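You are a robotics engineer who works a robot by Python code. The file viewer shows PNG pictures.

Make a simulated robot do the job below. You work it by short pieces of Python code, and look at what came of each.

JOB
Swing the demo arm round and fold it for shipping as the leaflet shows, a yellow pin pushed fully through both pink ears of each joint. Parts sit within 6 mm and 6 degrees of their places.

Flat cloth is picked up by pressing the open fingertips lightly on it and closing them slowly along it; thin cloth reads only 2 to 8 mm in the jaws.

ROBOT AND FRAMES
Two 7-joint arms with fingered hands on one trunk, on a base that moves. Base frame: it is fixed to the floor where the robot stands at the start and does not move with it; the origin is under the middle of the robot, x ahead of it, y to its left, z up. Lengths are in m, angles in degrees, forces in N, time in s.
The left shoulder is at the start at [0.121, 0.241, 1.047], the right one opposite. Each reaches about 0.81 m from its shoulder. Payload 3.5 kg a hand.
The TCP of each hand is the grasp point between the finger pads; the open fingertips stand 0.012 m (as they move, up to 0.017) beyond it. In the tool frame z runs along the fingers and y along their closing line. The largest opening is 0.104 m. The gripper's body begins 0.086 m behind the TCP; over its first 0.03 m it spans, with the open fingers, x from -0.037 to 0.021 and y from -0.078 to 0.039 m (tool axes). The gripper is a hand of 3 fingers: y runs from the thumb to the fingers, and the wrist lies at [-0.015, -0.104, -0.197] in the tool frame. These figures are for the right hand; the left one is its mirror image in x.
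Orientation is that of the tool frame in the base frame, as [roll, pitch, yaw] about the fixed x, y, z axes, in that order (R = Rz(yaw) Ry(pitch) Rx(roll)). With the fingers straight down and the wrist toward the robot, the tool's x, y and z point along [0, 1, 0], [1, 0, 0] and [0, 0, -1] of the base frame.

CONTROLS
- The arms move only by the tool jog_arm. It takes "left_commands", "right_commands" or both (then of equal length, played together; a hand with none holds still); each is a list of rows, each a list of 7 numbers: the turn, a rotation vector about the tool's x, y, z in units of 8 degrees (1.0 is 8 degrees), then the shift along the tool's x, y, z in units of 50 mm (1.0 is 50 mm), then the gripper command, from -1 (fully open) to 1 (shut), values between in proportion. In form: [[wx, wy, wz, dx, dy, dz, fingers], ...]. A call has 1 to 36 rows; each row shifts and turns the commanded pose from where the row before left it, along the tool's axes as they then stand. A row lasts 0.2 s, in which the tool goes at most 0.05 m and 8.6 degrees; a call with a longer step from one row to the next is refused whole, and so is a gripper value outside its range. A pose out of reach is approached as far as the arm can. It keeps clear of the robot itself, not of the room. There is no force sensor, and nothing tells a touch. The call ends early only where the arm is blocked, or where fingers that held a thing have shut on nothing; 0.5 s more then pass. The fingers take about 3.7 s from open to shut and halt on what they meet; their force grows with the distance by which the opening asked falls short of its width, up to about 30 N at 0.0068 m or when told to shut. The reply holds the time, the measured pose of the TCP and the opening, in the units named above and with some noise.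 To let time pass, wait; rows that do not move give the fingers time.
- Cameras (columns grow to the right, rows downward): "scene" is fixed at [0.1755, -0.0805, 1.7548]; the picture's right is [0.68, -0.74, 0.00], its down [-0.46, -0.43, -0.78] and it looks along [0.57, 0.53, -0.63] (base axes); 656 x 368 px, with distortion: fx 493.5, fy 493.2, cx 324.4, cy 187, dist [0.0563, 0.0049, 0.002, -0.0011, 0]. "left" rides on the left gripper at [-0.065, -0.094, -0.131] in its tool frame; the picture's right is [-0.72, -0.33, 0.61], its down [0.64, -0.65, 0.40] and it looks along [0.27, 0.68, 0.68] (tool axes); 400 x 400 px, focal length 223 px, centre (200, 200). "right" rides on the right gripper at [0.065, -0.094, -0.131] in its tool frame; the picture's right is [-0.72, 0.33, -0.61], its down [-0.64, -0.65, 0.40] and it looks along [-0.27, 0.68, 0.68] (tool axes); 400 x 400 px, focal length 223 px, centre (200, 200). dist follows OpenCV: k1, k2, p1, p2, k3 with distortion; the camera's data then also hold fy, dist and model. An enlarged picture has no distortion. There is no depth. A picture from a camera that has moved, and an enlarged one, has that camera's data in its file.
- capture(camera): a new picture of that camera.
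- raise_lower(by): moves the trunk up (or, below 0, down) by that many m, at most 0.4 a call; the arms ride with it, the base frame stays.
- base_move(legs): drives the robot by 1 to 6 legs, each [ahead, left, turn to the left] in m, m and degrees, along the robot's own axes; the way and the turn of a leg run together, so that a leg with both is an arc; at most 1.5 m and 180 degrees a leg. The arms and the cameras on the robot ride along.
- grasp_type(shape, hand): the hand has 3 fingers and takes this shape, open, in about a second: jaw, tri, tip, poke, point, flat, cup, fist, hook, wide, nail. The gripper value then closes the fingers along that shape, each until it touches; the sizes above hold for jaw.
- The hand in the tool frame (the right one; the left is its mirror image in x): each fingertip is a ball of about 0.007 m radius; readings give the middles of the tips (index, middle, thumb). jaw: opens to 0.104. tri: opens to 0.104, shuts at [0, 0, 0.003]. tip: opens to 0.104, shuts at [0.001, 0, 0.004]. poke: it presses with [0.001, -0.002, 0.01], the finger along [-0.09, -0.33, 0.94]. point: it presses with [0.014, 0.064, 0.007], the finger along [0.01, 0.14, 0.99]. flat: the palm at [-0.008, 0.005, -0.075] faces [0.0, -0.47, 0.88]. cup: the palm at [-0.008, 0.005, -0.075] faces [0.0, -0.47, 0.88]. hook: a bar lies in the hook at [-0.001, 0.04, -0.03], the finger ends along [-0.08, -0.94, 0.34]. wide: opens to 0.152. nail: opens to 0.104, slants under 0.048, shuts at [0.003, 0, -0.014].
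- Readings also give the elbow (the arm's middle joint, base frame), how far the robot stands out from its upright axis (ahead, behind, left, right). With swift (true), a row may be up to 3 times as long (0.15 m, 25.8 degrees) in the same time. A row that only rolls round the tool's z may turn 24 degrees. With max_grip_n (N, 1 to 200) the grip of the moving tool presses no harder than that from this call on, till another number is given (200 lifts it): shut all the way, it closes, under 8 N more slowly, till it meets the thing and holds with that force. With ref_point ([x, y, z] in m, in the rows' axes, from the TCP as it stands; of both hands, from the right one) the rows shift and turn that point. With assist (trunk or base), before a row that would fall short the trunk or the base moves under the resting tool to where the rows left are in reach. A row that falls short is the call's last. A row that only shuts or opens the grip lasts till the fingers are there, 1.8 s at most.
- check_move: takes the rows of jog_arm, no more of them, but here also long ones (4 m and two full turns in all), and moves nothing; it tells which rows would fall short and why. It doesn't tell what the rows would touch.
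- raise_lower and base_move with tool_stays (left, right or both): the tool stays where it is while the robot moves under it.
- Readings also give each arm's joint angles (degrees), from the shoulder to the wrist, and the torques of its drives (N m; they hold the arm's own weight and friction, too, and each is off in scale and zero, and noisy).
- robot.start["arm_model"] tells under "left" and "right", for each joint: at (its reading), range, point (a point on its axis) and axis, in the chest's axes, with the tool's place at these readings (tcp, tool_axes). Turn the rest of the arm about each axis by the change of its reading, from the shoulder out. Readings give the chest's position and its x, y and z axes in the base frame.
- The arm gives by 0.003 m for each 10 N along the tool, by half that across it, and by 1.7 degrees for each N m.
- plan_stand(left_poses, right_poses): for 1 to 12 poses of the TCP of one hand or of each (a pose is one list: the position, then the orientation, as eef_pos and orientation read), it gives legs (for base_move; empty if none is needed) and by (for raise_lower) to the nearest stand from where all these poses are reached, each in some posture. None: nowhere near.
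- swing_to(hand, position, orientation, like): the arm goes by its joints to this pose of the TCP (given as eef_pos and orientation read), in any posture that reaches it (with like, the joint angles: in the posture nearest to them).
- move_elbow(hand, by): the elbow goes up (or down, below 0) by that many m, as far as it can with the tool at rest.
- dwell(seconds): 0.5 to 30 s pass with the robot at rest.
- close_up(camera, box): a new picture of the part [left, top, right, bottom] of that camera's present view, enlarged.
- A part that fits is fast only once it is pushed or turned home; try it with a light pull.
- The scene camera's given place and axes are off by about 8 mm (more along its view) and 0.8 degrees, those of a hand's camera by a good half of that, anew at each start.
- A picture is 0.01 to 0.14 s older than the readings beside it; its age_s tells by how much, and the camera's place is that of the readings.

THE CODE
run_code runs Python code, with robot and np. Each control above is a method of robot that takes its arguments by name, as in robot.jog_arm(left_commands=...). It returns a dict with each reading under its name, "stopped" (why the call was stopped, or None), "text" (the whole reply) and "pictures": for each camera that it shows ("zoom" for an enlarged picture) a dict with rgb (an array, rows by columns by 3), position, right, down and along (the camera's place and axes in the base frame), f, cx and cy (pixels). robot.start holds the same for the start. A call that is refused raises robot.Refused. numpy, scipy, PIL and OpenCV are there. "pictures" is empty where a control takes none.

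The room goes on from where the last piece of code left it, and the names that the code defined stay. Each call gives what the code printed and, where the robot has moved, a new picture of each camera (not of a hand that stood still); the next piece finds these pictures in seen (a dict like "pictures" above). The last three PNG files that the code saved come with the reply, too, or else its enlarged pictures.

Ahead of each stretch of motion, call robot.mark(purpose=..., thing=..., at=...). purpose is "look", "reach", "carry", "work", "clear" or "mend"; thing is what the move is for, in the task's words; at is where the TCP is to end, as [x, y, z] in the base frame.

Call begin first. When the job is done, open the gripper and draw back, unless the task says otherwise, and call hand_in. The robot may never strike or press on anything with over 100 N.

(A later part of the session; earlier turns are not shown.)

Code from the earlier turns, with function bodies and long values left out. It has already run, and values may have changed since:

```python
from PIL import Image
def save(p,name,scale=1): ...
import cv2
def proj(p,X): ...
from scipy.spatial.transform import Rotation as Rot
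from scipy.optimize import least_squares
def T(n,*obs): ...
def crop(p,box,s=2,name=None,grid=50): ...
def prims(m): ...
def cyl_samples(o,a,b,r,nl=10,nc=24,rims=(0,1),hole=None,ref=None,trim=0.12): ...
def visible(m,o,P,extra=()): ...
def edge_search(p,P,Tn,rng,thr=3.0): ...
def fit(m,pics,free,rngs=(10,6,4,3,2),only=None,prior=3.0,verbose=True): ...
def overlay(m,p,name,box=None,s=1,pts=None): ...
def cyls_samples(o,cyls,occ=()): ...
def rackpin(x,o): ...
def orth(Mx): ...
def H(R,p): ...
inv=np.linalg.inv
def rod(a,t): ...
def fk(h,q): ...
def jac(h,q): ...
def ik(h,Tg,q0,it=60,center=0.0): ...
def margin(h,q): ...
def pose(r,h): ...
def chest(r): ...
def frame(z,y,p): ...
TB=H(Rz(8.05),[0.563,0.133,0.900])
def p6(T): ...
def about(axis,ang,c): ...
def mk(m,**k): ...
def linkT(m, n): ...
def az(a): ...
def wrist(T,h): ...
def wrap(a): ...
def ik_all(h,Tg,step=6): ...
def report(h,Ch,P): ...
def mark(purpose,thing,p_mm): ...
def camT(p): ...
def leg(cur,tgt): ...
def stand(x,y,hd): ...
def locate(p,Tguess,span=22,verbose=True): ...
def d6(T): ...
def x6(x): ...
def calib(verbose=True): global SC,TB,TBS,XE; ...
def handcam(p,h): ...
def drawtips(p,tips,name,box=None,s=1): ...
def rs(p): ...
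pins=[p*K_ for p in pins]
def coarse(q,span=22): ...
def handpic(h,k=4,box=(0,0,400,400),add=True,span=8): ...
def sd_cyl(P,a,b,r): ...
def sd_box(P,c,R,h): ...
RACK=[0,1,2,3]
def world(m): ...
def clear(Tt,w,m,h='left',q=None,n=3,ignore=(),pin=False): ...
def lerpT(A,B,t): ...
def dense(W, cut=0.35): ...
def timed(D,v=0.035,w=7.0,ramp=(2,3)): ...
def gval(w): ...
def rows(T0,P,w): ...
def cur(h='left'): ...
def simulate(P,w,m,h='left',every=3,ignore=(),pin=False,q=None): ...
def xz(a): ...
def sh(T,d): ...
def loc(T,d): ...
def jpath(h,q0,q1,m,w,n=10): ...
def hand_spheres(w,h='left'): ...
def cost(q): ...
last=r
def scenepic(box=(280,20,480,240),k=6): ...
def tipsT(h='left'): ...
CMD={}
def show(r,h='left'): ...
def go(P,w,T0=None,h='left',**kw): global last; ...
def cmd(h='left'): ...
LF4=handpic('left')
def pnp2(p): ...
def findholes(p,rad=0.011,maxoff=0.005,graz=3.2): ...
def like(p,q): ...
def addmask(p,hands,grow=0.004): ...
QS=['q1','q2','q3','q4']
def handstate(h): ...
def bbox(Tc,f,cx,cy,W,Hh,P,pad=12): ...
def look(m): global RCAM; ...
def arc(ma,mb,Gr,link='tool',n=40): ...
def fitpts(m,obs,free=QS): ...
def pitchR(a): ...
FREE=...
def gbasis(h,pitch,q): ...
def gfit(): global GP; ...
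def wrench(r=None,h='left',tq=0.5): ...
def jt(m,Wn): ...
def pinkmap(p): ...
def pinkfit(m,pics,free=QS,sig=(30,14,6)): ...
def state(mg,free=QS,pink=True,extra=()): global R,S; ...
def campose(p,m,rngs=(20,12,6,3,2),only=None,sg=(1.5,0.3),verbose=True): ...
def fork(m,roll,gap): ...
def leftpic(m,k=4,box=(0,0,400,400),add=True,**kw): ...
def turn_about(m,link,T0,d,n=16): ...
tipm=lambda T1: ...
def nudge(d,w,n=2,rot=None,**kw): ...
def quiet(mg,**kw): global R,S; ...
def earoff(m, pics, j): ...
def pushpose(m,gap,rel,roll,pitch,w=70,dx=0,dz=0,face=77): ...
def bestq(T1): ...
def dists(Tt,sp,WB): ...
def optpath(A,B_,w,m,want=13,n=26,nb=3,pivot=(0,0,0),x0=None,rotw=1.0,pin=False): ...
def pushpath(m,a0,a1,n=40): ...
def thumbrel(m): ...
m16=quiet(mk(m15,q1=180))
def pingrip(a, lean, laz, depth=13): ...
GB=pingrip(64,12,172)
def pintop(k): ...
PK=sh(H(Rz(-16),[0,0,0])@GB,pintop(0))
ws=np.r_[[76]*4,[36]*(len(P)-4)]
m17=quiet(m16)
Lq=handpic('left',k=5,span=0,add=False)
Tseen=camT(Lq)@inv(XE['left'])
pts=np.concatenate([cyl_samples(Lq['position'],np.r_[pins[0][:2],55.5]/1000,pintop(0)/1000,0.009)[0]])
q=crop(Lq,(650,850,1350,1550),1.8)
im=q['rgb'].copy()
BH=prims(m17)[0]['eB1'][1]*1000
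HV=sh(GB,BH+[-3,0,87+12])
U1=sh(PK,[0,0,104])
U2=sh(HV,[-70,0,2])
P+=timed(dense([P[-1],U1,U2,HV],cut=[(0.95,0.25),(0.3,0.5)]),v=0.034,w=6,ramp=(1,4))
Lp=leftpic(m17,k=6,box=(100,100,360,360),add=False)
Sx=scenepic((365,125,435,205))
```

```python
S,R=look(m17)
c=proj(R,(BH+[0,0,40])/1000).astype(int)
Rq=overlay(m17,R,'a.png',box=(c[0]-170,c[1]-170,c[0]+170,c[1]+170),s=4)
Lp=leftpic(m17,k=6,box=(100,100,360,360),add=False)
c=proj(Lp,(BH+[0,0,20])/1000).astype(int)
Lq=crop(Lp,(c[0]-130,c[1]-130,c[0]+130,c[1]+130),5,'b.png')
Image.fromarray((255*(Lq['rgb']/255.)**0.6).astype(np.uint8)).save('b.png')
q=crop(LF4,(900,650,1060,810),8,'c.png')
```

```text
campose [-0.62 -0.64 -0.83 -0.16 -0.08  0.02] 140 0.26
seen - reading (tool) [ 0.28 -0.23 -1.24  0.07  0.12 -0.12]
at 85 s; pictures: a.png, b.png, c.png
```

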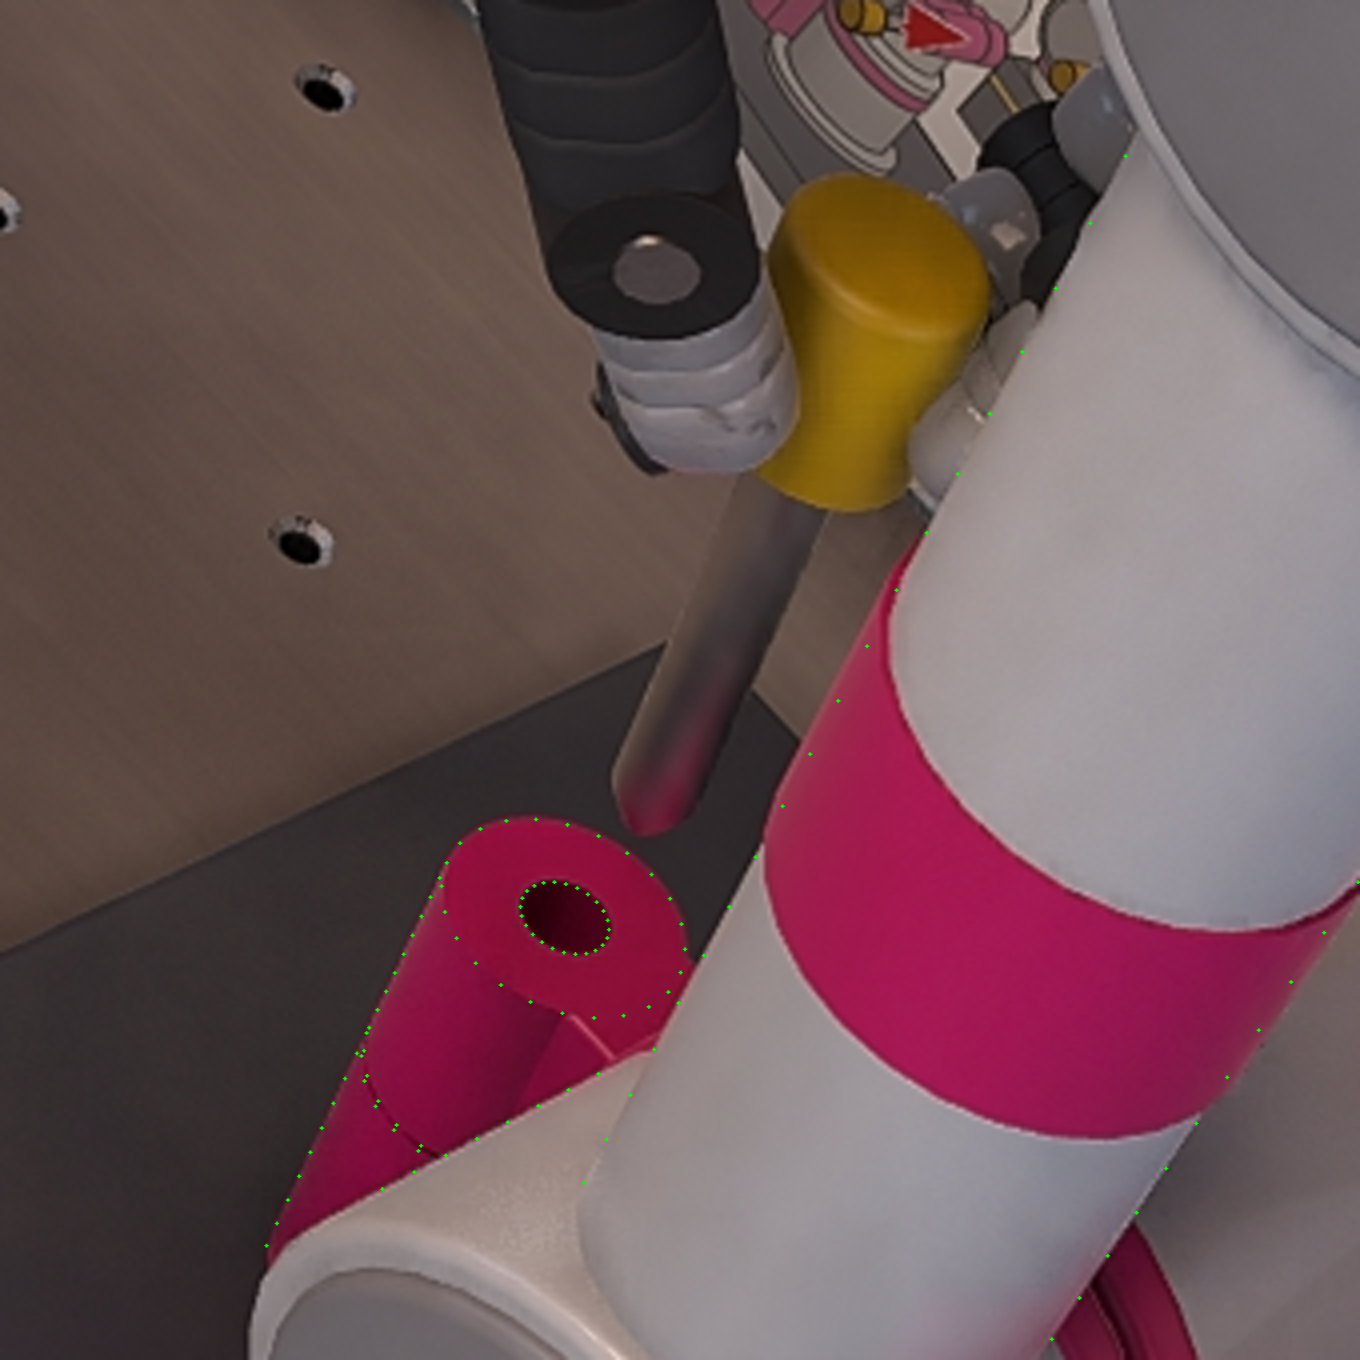

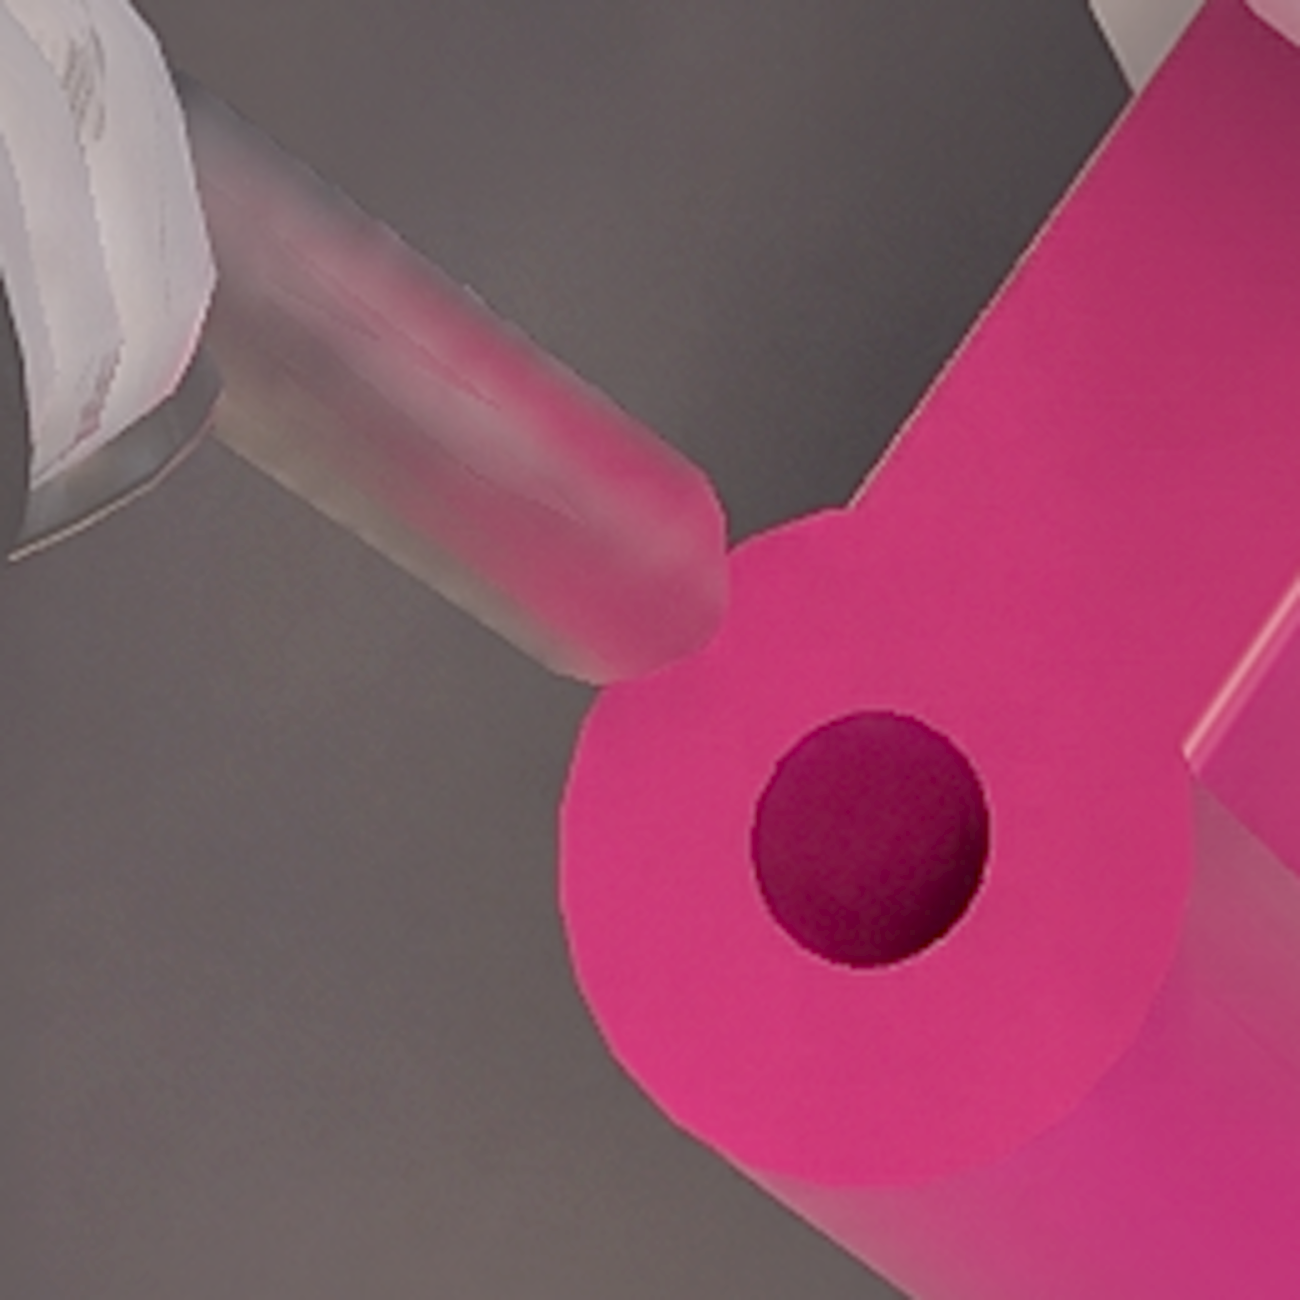

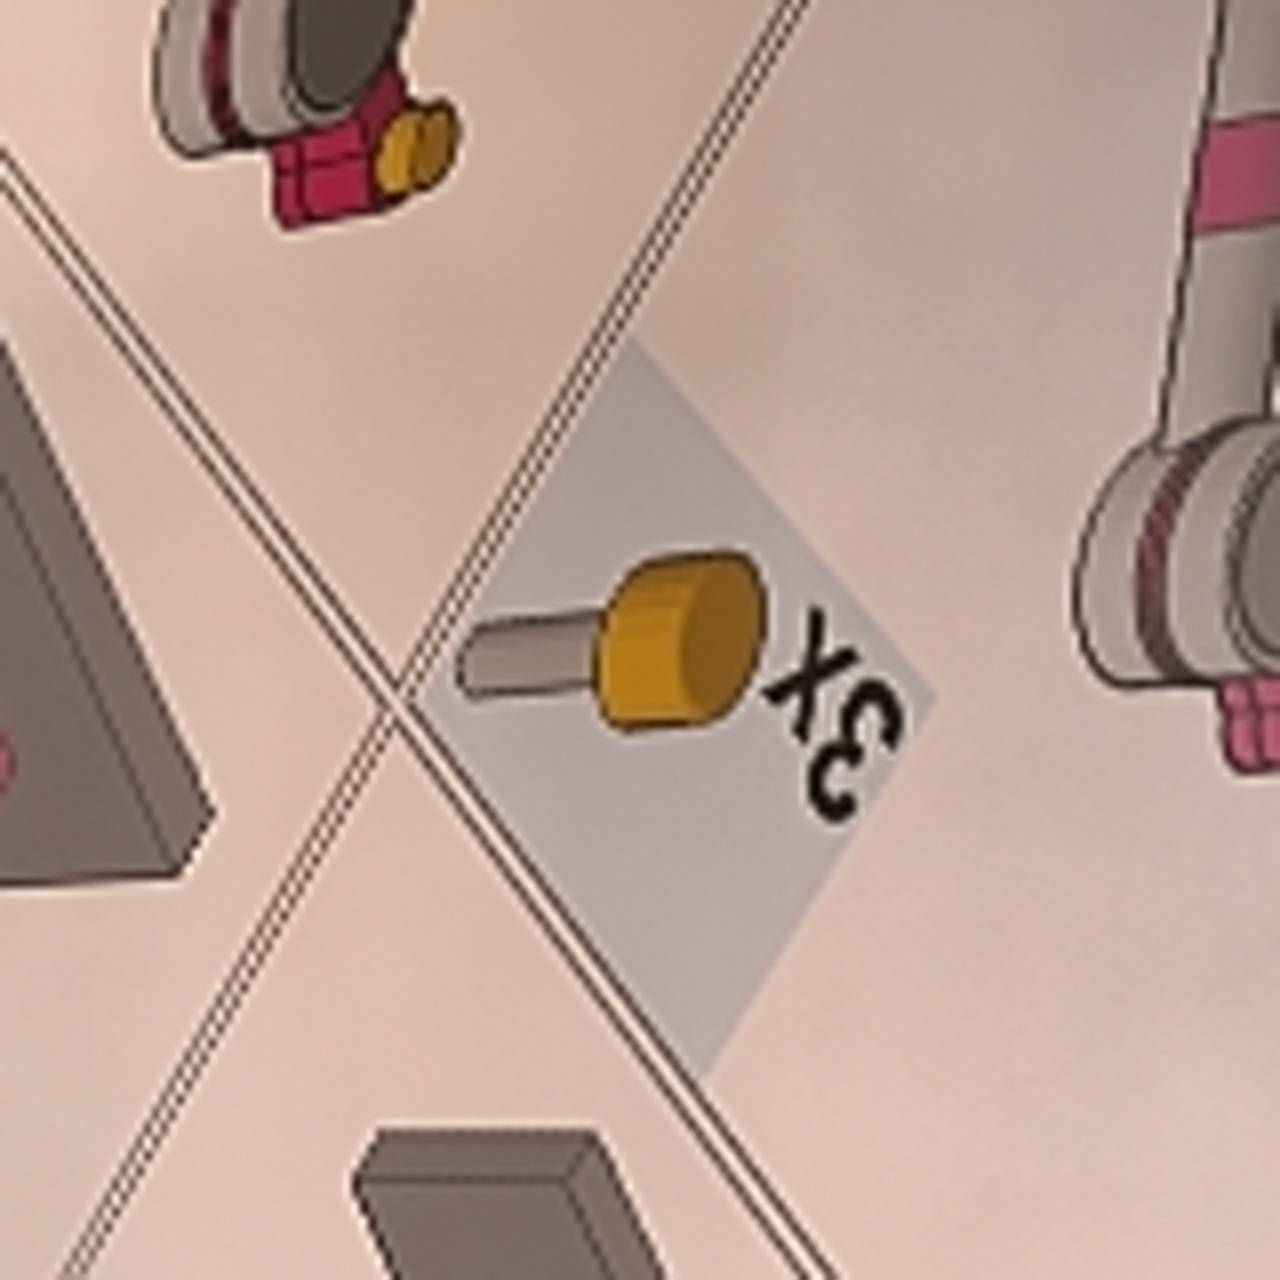

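```python
PINP=dict(Lh=26.,rh=9.,Lc=79.,Lt=83.,rs=4.,rt=2.,fil=2.)
TH=np.arange(120)*2*np.pi/120
def pinpts(T0,x,pp):
    # T0: top of the head at the origin, z toward the tip
    T1=T0@x6([x[0],x[1],x[2],x[3],x[4],0]);f=pp['fil'];r=pp['rh']
    a=np.radians([0,30,60,90])
    head=list(zip(f-f*np.cos(a),r-f+f*np.sin(a)))+[(s,r) for s in np.linspace(f,pp['Lh']-f,14)[1:-1]]+list(zip(pp['Lh']-f+f*np.sin(a),r-f+f*np.cos(a)))
    shaft=[(s,pp['rs']) for s in np.linspace(pp['Lh'],pp['Lc'],36)]+[(pp['Lc']*(1-t)+pp['Lt']*t,pp['rs']*(1-t)+pp['rt']*t) for t in(.33,.67,1)]
    out=[]
    for pr in(head,shaft):
        pr=np.array(pr);Q=np.stack([np.outer(pr[:,1],np.cos(TH)),np.outer(pr[:,1],np.sin(TH)),np.outer(pr[:,0],TH*0+1)],-1).reshape(-1,3)/1000
        out.append(Q@T1[:3,:3].T+T1[:3,3])
    return out,T1
from scipy.spatial import ConvexHull
def pinsil(p,parts,step=3.0):
    I=[];Wt=[];hulls=[]
    for k,Q in enumerate(parts):
        uv=proj(p,Q);v=ConvexHull(uv).vertices;v2=np.roll(v,-1);L=np.linalg.norm(uv[v2]-uv[v],axis=1);c=np.r_[0,np.cumsum(L)]
        s=np.arange(0,c[-1],max(step*0.5,min(step,c[-1]/120)));i=np.searchsorted(c,s,'right')-1;off=0 if k==0 else len(parts[0])
        I.append(np.stack([v[i]+off,v2[i]+off,0*i+k],1));Wt.append((s-c[i])/L[i]);hulls.append(uv[v].astype(np.float32))
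    I=np.concatenate(I);Wt=np.concatenate(Wt)[:,None];Q=np.concatenate(parts);P=Q[I[:,0]]*(1-Wt)+Q[I[:,1]]*Wt;Tn=Q[I[:,1]]-Q[I[:,0]];Tn/=np.linalg.norm(Tn,axis=1)[:,None]
    ok=np.array([k==0 or cv2.pointPolygonTest(hulls[0],(float(u),float(v)),True)<-3 for k,(u,v) in zip(I[:,2],proj(p,P))])
    return I,Wt,P,Tn,ok
def handocc(o,P,Th,w):
    if Th is None: return np.ones(len(P),bool)
    N,C,Rr=hand_spheres(w);C=C@Th[:3,:3].T+Th[:3,3];keep=np.linalg.norm(C-o,axis=1)>Rr+0.03;keep&=np.array([n!='camera' for n in N])|(np.linalg.norm(o-(Th@XE['left'])[:3,3])>0.05)
    C,Rr=C[keep],Rr[keep]
    D=P-o;dist=np.linalg.norm(D,axis=1);D/=dist[:,None];t=D@(C-o).T;d2=((C-o)**2).sum(1)-t**2
    return ~((d2<(Rr+0.0005)**2)&(t<dist[:,None]-0.001)&(t>0)).any(1)
def fitpin(T0,pics,m,Th,shape=(),rngs=(20,12,7,4,2.5),sg=(2,2,2,3,3),w=12):
    pp=dict(PINP);x=np.r_[np.zeros(5),[pp[k] for k in shape]];x00=x.copy();sg=np.r_[sg,[2]*len(shape)]
    for rng in rngs:
        obs=[]
        for p in pics:
            I,Wt,P,Tn,ok=pinsil(p,pinpts(T0,x,mk(pp,**dict(zip(shape,x[5:]))))[0])
            sc=min(1,p['f']/np.linalg.norm(P[0]-p['position'])/6000)
            e,n,ok2=edge_search(p,P,Tn,max(2,rng*sc),thr=4);ok&=ok2&visible(m,p['position'],P)&handocc(p['position'],P,Th,w)
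            obs.append((I[ok],Wt[ok],e[ok],n[ok]));p['pinpts']=P[ok]
        def f(x):
            Q=np.concatenate(pinpts(T0,x,mk(pp,**dict(zip(shape,x[5:]))))[0])
            return np.concatenate([((proj(p,Q[I[:,0]]*(1-Wt)+Q[I[:,1]]*Wt)-e)*n).sum(1) for p,(I,Wt,e,n) in zip(pics,obs)]+[(x-x00)/sg])
        s=least_squares(f,x,loss='cauchy',f_scale=max(0.6,rng/5),max_nfev=15);x=s.x
    print('pinfit',x.round(2),[len(o[0]) for o in obs],np.median(abs(s.fun)).round(2))
    return pinpts(T0,x,pp)[1],dict(zip(shape,x[5:]))
def nomask(p): return {k:v for k,v in p.items() if k!='mask'}
def pinsheet(pics,Tp,name,size=700,half=0.065):
    ims=[]
    for p in pics:
        c=(Tp@[0,0,0.05,1])[:3];uv=proj(p,c);hw=p['f']*half/((c-p['position'])@p['along']);s=size/(2*hw)
        A=np.array([[s,0,size/2-s*uv[0]],[0,s,size/2-s*uv[1]]]);im=cv2.warpAffine(p['rgb'],A,(size,size),flags=cv2.INTER_CUBIC)
        im=(255*(im/255.)**0.8).astype(np.uint8)
        if len(p.get('pinpts',[])):
            for u,v in proj(p,p['pinpts'][::2])@A[:,:2].T+A[:,2]: cv2.circle(im,(int(u*16),int(v*16)),14,(0,255,0),-1,cv2.LINE_AA,4)
        ims.append(im)
    Image.fromarray(np.hstack(ims)).save(name)
def holeT(m,j):
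    a,b,_=prims(m)[0][{'B':'eB1','S':'eS1','E':'eE0','W':'eW1'}[j]];return frame(a-b,[1,0,0],b*1000)
def pinrel(Tp,Hh):
    Rr=inv(Hh)@Tp;tip=(Tp@[0,0,PINP['Lt']/1000,1])[:3];d=(tip-Hh[:3,3])*1000;ax=Hh[:3,2]
    print('tip - hole mouth (table mm)',d.round(2),'depth',round(d@ax,2),'tilt',np.degrees(Tp[:3,2]-ax).round(2),'head gap',round(-(((Tp@[0,0,PINP['Lh']/1000,1])[:3]-Hh[:3,3])@ax)*1000,2))
Tseen=camT(Lp)@inv(XE['left'])
Rc=campose(R,m17,rngs=(4,2),sg=(0.3,0.03))
Tp0=Tseen@inv(GB)@frame([0,0,-1],[1,0,0],[0,0,0])
pics=[nomask(Lp),nomask(Rc)]
Tp,shp=fitpin(Tp0,pics,m17,Tseen,shape=('Lh','Lc','Lt'))
PINP.update(shp);Tp,shp=fitpin(Tp,pics,m17,Tseen,shape=('Lh','rh','Lc','Lt','rs','rt','fil'),rngs=(6,4,2.5,2));PINP.update(shp);print(PINP)
pinrel(Tp,holeT(m17,'B'));pinsheet(pics,Tp,'a.png',size=900,half=0.05)
```

```text
campose [ 0.13 -0.16 -0.08 -0.03 -0.01 -0.  ] 433 0.24
Traceback (most recent call last):
  File "code69", line 65, in <module>
    Tp,shp=fitpin(Tp0,pics,m17,Tseen,shape=('Lh','Lc','Lt'))
           ~~~~~~^^^^^^^^^^^^^^^^^^^^^^^^^^^^^^^^^^^^^^^^^^^
  File "code69", line 35, in fitpin
    I,Wt,P,Tn,ok=pinsil(p,pinpts(T0,x,mk(pp,**dict(zip(shape,x[5:]))))[0])
                 ~~~~~~^^^^^^^^^^^^^^^^^^^^^^^^^^^^^^^^^^^^^^^^^^^^^^^^^^^
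  File "code69", line 20, in pinsil
    I.append(np.stack([v[i]+off,v2[i]+off,0*i+k],1));Wt.append((s-c[i])/L[i]);hulls.append(uv[v].astype(np.float32))
                       ~^^^
IndexError: index 124 is out of bounds for axis 0 with size 124
at 85 s; pictures: none, as the robot has not moved
```

```python
def pinsil(p,parts,step=3.0):
    I=[];Wt=[];hulls=[]
    for k,Q in enumerate(parts):
        uv=proj(p,Q);v=ConvexHull(uv).vertices;v2=np.roll(v,-1);L=np.linalg.norm(uv[v2]-uv[v],axis=1);c=np.r_[0,np.cumsum(L)]
        s=np.arange(0,c[-1]-1e-3,max(step*0.5,min(step,c[-1]/120)));i=np.searchsorted(c,s,'right')-1;off=0 if k==0 else len(parts[0])
        I.append(np.stack([v[i]+off,v2[i]+off,0*i+k],1));Wt.append((s-c[i])/L[i]);hulls.append(uv[v].astype(np.float32))
    I=np.concatenate(I);Wt=np.concatenate(Wt)[:,None];Q=np.concatenate(parts);P=Q[I[:,0]]*(1-Wt)+Q[I[:,1]]*Wt;Tn=Q[I[:,1]]-Q[I[:,0]];Tn/=np.linalg.norm(Tn,axis=1)[:,None]
    ok=np.array([k==0 or cv2.pointPolygonTest(hulls[0],(float(u),float(v)),True)<-3 for k,(u,v) in zip(I[:,2],proj(p,P))])
    return I,Wt,P,Tn,ok
Tp,shp=fitpin(Tp0,pics,m17,Tseen,shape=('Lh','Lc','Lt'))
PINP.update(shp);Tp,shp=fitpin(Tp,pics,m17,Tseen,shape=('Lh','rh','Lc','Lt','rs','rt','fil'),rngs=(6,4,2.5,2));PINP.update(shp);print(PINP)
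pinrel(Tp,holeT(m17,'B'));pinsheet(pics,Tp,'a.png',size=900,half=0.04)
```

```text
pinfit [ 0.86 -1.35 -2.69 -2.68 -0.8  25.38 76.88 81.56] [206, 168] 0.25
pinfit [-0.08  0.04 -0.1   0.03  0.04 25.4   8.97 77.02 81.85  3.98  1.85  2.  ] [206, 169] 0.25
{'Lh': np.float64(25.397921270308093), 'rh': np.float64(8.974724245202806), 'Lc': np.float64(77.02384633282885), 'Lt': np.float64(81.85277671709679), 'rs': np.float64(3.975195990709665), 'rt': np.float64(1.85412873617766), 'fil': np.float64(1.998783939420268)}
tip - hole mouth (table mm) [ 1.72  1.15 18.68] depth -18.68 tilt [ 2.53 -0.73  0.06] head gap 75.07
at 85 s; pictures: a.png
```

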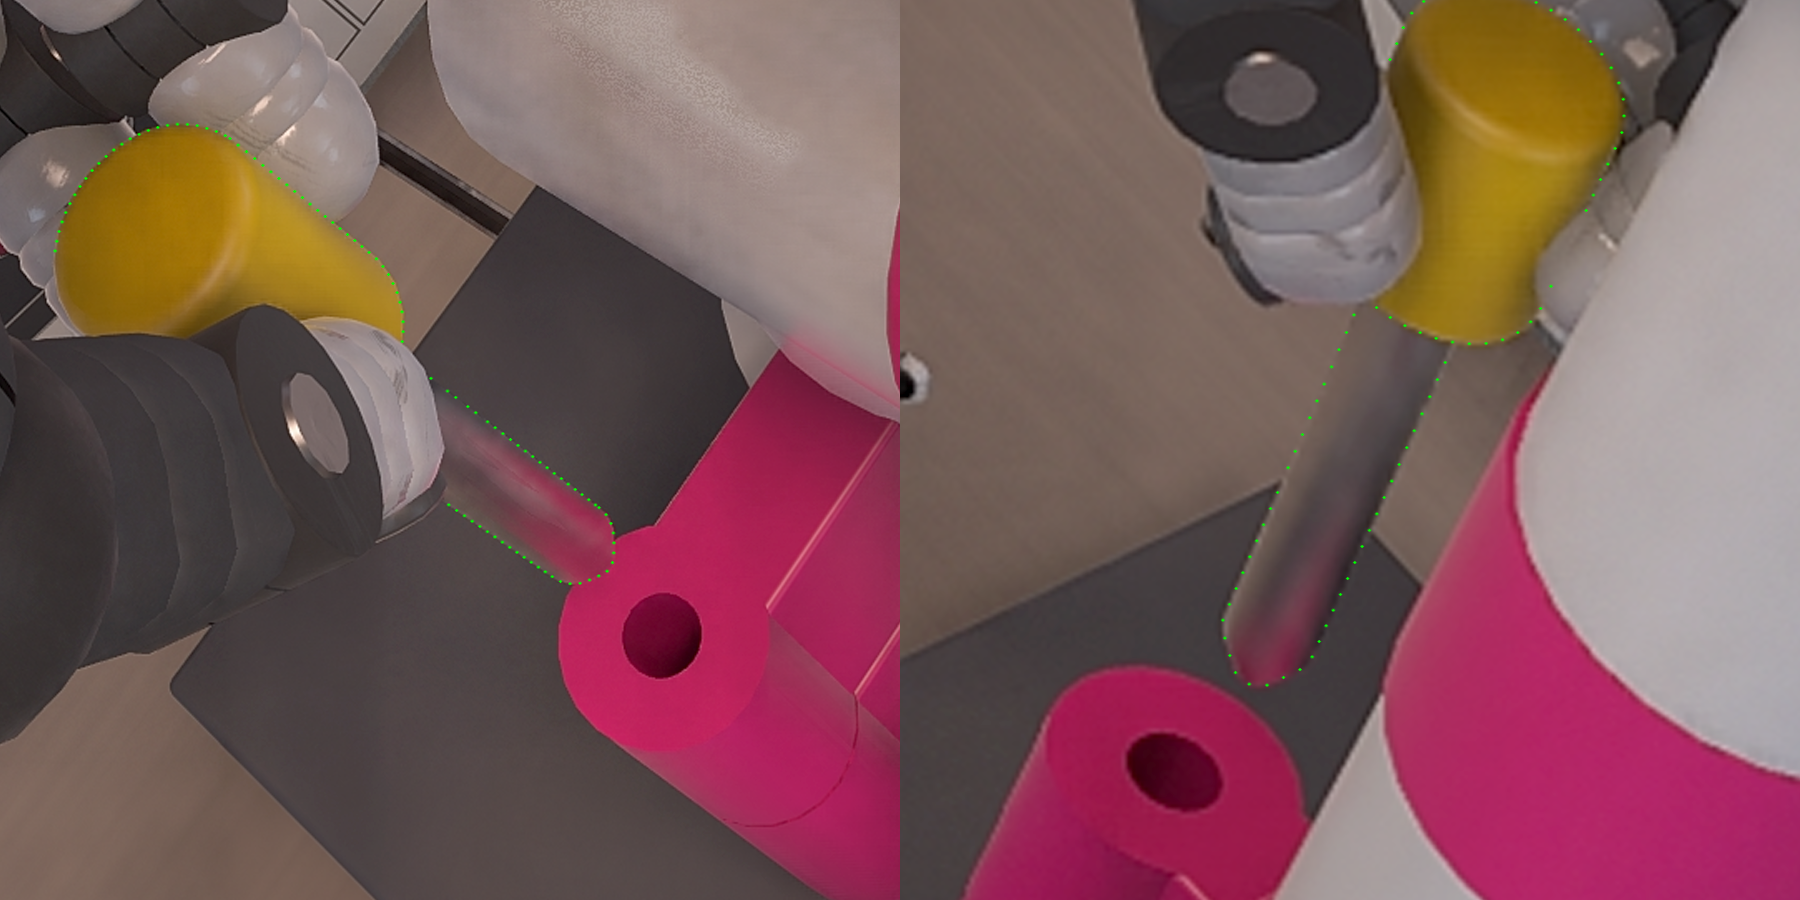

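```python
def aimpin(Tp,Hh,depth,off=(0,0,0),ft=1.0):
    # rigid move (table frame) that lays the pin on the hole's axis with its tip at this depth
    a,b=Tp[:3,2],Hh[:3,2];c=np.cross(a,b);Rr=Rot.from_rotvec(c*ft).as_matrix()
    tip=(Tp@[0,0,PINP['Lt']/1000,1])[:3];return H(Rr,Hh[:3,3]+b*depth/1000+np.array(off)/1000-Rr@tip)
HB=holeT(m17,'B');PinH=inv(Tseen)@Tp;print(d6(PinH),PinH[:3,2])
for d in(-8,12,56.5): print(d,clear(aimpin(Tp,HB,d)@Tseen,11,m17,n=3))
P=[aimpin(Tp,HB,d,ft=ft,off=o)@cmd() for d,ft,o in((-15,0.45,(0.9,0.6,0)),(-9,0.85,(0.2,0.1,0)),(-4,1,(0,0,0)),(0,1,(0,0,0)),(4,1,(0,0,0)),(9,1,(0,0,0)),(14,1,(0,0,0)))]
mark('work','yellow pin',(aimpin(Tp,HB,56.5)@Tseen)[:3,3]*1000)
W0=wrench()
r=go(P,0,cmd())
def pinlook(m,j,free=QS,first=False):
    global S,R,Lp,Tseen,Tp,PinH,pics
    S,R=look(m)
    if free: m=fit(m,[S,R],free,rngs=(10,6,3,2),prior=3)
    Lp=leftpic(m,k=6,box=(90,70,400,400),add=False);Tseen=camT(Lp)@inv(XE['left'])
    pics=[nomask(Lp),nomask(campose(R,m,rngs=(3,2),sg=(0.3,0.03),verbose=False))]
    Sm=addmask(dict(S),[handstate('left')],grow=-0.001);uv=proj(S,(Tseen@PinH@[0,0,0.03,1])[:3]).astype(int)
    if 0<=uv[1]<Sm['mask'].shape[0] and 0<=uv[0]<Sm['mask'].shape[1] and Sm['mask'][uv[1],uv[0]]: pics.append(Sm)
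    pics[1]=addmask(pics[1],[handstate('left')],grow=-0.001)
    Tp,_=fitpin(Tseen@PinH,pics,m,Tseen,rngs=(30,20,12,7,4,2.5) if first else (16,10,6,4,2.5))
    print('pin moved in hand',d6(inv(PinH)@inv(Tseen)@Tp));PinH=inv(Tseen)@Tp
    pinrel(Tp,holeT(m,j));pinsheet(pics,Tp,'a.png',size=640,half=0.06)
    return m
m18=pinlook(m17,'B');print((wrench()-W0).round(2))
```

```text
[  0.37   1.65 -12.24   7.75   5.98  63.81] [ 0.1513 -0.0561  0.9869]
-8 [(18.7, 'eE0', 'camera'), (22.3, 'weE0', 'camera'), (23.7, 'hS0', 'indextip')]
12 [(12.7, 'hS0', 'indextip'), (22.7, 'xT', 'indextip'), (29.3, 'eE0', 'camera')]
56.5 [(1.8, 'eB1', 'middletip'), (3.6, 'weB1', 'middletip'), (6.0, 'hS0', 'index2')]
t 86.7 stopped None {"left joints allow a turn about the tool's z of": [90.0, -100.0]} w 0.0099 tips [[-0.0057, 0.0116, 0.0044], [0.012, 0.0109, 0.003], [-0.0002, -0.0119, 0.0028]]
 q [57.7, 41.9, -50.0, 90.4, 38.7, -69.6, 51.7] tau [12.75, 2.55, 5.55, 2.07, -0.47, 0.53, 0.05] elbow [0.192 0.084 0.281] chest z 1.294
 tcp [535.9 271.  147.4] off cmd (table) [ 0.6 -0.5 -0.7] [-0.01  0.13 -0.1 ]
{'q1': 179.97, 'q2': 89.59, 'q3': 139.98, 'q4': 39.64} n 613 med 0.25
campose [-0.43 -1.09  0.92  0.06 -0.07 -0.06] 171 0.28
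seen - reading (tool) [-0.12  1.68 -0.21 -0.1  -0.01 -0.04]
pinfit [ 0.   -0.13  0.04 -0.39  0.07] [163, 109, 41] 0.26
pin moved in hand [ 0.   -0.13  0.04 -0.39  0.07  0.  ]
tip - hole mouth (table mm) [ -0.46  -0.31 -12.97] depth 12.97 tilt [0.43 0.12 0.  ] head gap 43.48
[ 0.11 -0.24 -1.36  0.12 -0.05  0.14]
at 87 s; pictures: scene, left, a.png
```

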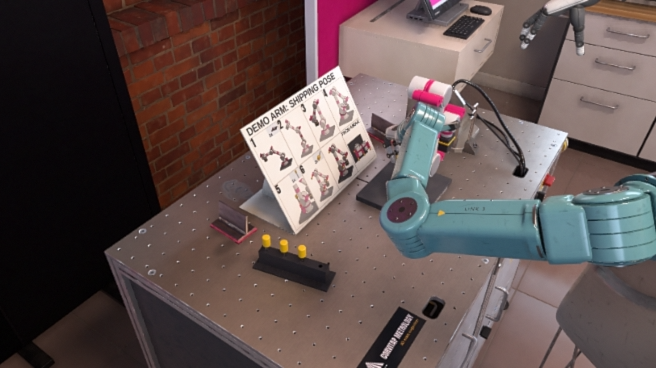

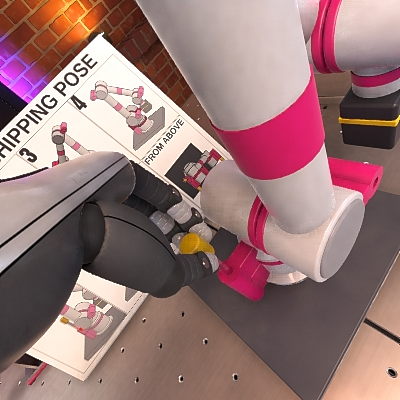

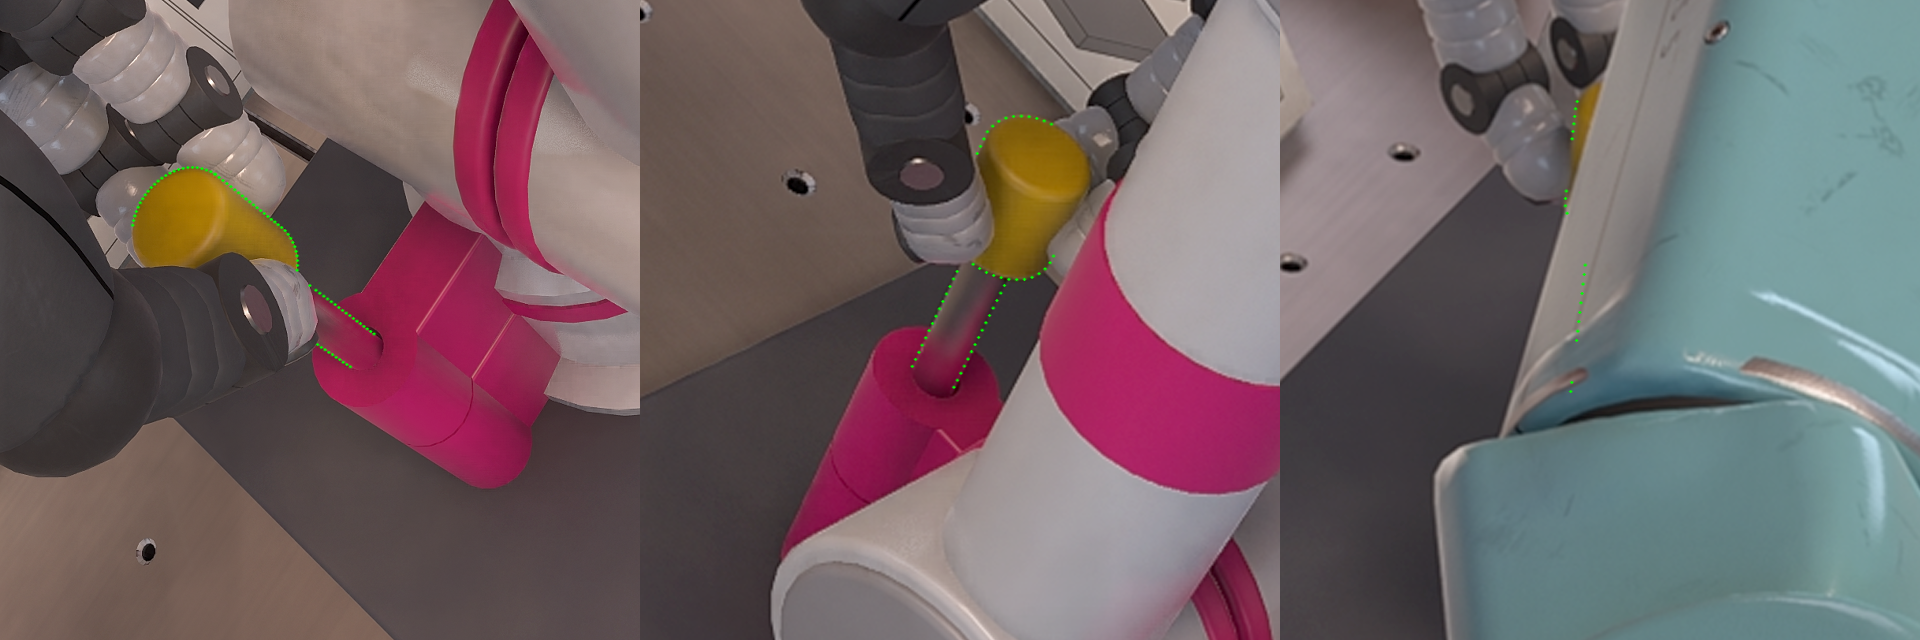

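```python
def headoff(Tp,Hh):
    d=((Tp@[0,0,0.015,1])[:3]-Hh[:3,3])*1000;return d-Hh[:3,2]*(d@Hh[:3,2])
lat=-headoff(Tp,HB)*0.8;print(lat)
T0=cmd();P=[sh(T0,lat*min(1,d/15)+HB[:3,2]*d) for d in(4,10,16,22,29,36,41,44,46)]
r=go(P+[P[-1]],0,T0)
m18=pinlook(m18,'B');print((wrench()-W0).round(2))
```

```text
[ 0.7633  0.3415 -0.    ]
t 88.7 stopped None {"left joints allow a turn about the tool's z of": [90.0, -100.0]} w 0.01 tips [[-0.0057, 0.0116, 0.0044], [0.012, 0.0109, 0.003], [-0.0002, -0.0119, 0.0028]]
 q [53.6, 40.3, -51.0, 86.8, 35.2, -63.9, 52.1] tau [12.2, 2.14, 4.61, 1.96, -0.24, 0.51, 0.0] elbow [0.194 0.075 0.268] chest z 1.2936
 tcp [537.5 272.6 102.1] off cmd (table) [1.5 0.8 0. ] [ 0.08  0.09 -0.08]
{'q1': 180.0, 'q2': 89.6, 'q3': 140.03, 'q4': 39.68} n 704 med 0.27
campose [ 0.14 -1.12 -0.29 -0.07 -0.04 -0.03] 118 0.25
seen - reading (tool) [-0.72  0.36 -0.56  0.02  0.02 -0.08]
pinfit [-0.48  0.1  -0.39  0.48  0.93] [107, 56, 26] 0.25
pin moved in hand [-0.48  0.1  -0.39  0.48  0.93  0.  ]
tip - hole mouth (table mm) [  0.45   0.73 -57.5 ] depth 57.5 tilt [-0.09  1.04  0.01] head gap -1.05
[ 2.23  1.19 -3.55 -0.16  0.17  0.03]
at 89 s; pictures: scene, left, a.png
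```

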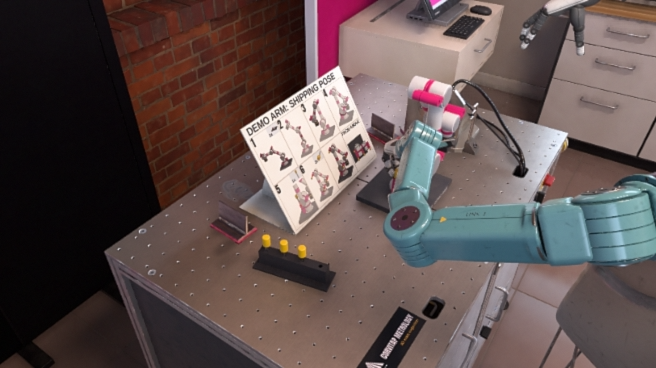

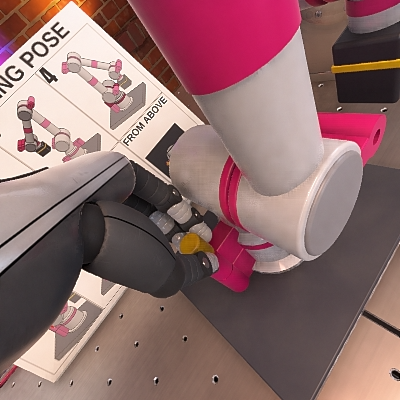

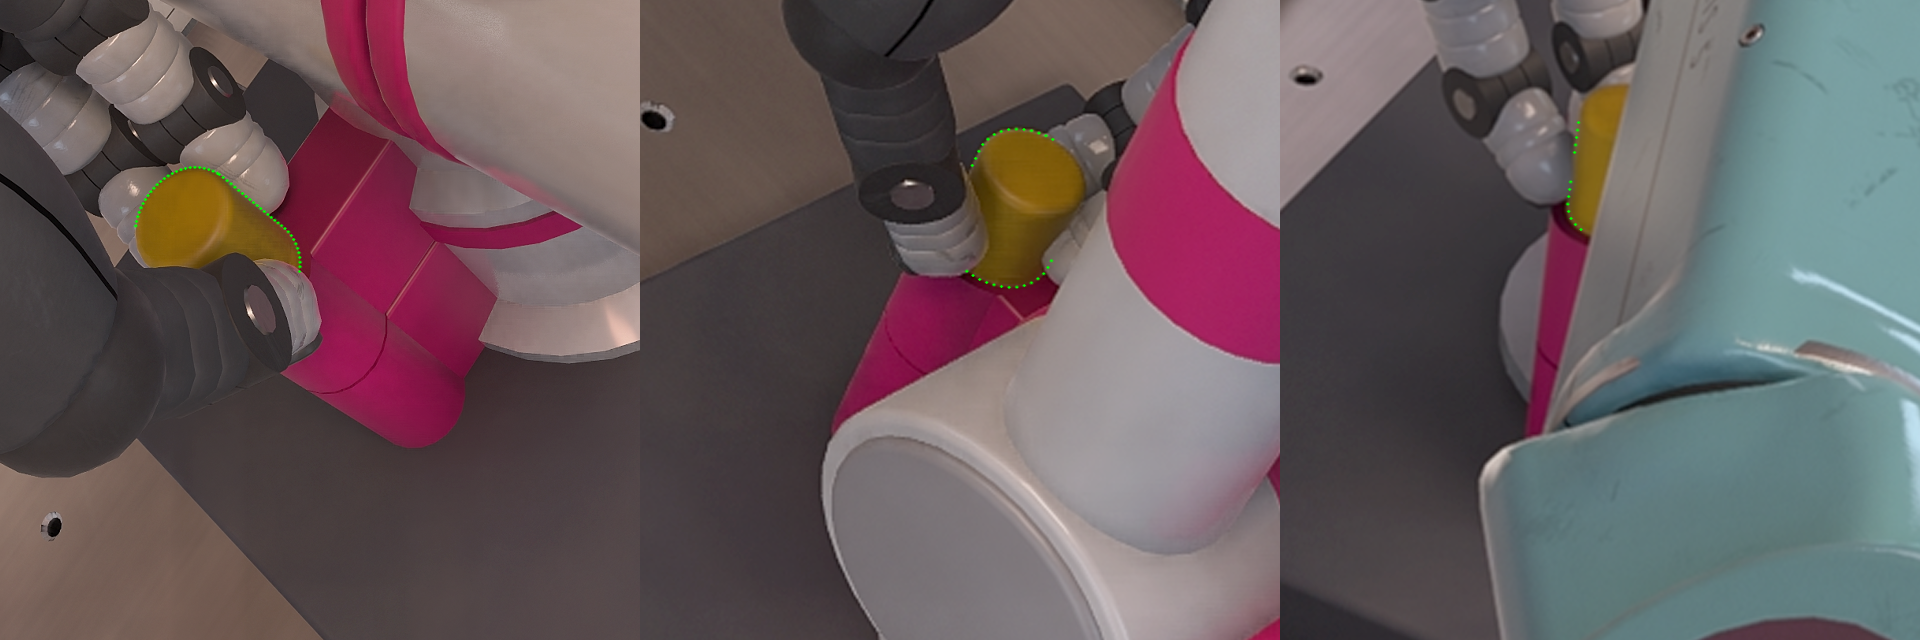

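```python
T0=cmd()
r=go([sh(T0,[0,0,-1.5]),sh(T0,[0,0,-3]),sh(T0,[0,0,-3])],0,T0)
m18=pinlook(m18,'B',free=None);print((wrench()-W0).round(2))
r=go([sh(T0,[0,0,0.5]),sh(T0,[0,0,3]),sh(T0,[0,0,3])],0,cmd())
m18=pinlook(m18,'B',free=None);print((wrench()-W0).round(2))
```

```text
t 89.4 stopped None {"left joints allow a turn about the tool's z of": [90.0, -100.0]} w 0.0101 tips [[-0.006, 0.0112, 0.0027], [0.012, 0.0109, 0.003], [-0.0002, -0.0119, 0.0028]]
 q [53.5, 40.3, -50.9, 86.8, 35.0, -63.7, 52.2] tau [9.53, 2.48, 3.45, 1.48, -0.01, 0.09, -0.01] elbow [0.192 0.076 0.268] chest z 1.2936
 tcp [537.6 272.8 101.9] off cmd (table) [1.5 1.  2.8] [0.26 0.   0.05]
campose [ 0.06 -0.91 -0.3   0.01  0.04  0.06] 116 0.26
seen - reading (tool) [-0.78  0.38 -0.5   0.03  0.01  0.06]
pinfit [ 0.09 -0.07 -0.15 -0.01 -0.49] [107, 55, 27] 0.24
pin moved in hand [ 0.09 -0.07 -0.15 -0.01 -0.49 -0.  ]
tip - hole mouth (table mm) [  0.61   0.51 -57.61] depth 57.61 tilt [0.01 0.73 0.  ] head gap -1.16
[-0.12 -0.72 -6.99  0.11 -0.25  0.03]
t 90.1 stopped None {"left joints allow a turn about the tool's z of": [90.0, -100.0]} w 0.01 tips [[-0.006, 0.0112, 0.0027], [0.012, 0.0109, 0.003], [-0.0002, -0.0119, 0.0028]]
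 q [53.6, 40.4, -50.9, 87.1, 35.3, -64.2, 52.1] tau [13.2, 3.24, 5.79, 2.95, -0.25, 0.59, 0.05] elbow [0.194 0.074 0.27 ] chest z 1.2923
 tcp [537.4 272.4 102.4] off cmd (table) [ 1.4  0.6 -2.7] [ 0.04  0.22 -0.1 ]
campose [ 0.17 -1.1  -0.01 -0.05 -0.01 -0.05] 118 0.27
seen - reading (tool) [-0.73  0.54 -0.31  0.02 -0.01 -0.07]
pinfit [ 0.13  0.03  0.33 -0.16  0.28] [107, 48, 26] 0.24
pin moved in hand [ 0.13  0.03  0.33 -0.16  0.28 -0.  ]
tip - hole mouth (table mm) [  0.53   0.54 -57.62] depth 57.62 tilt [-0.03  0.77  0.01] head gap -1.17
[-2.44 -2.05  0.55  0.13 -0.42 -0.05]
at 90 s; pictures: scene, a.png
```

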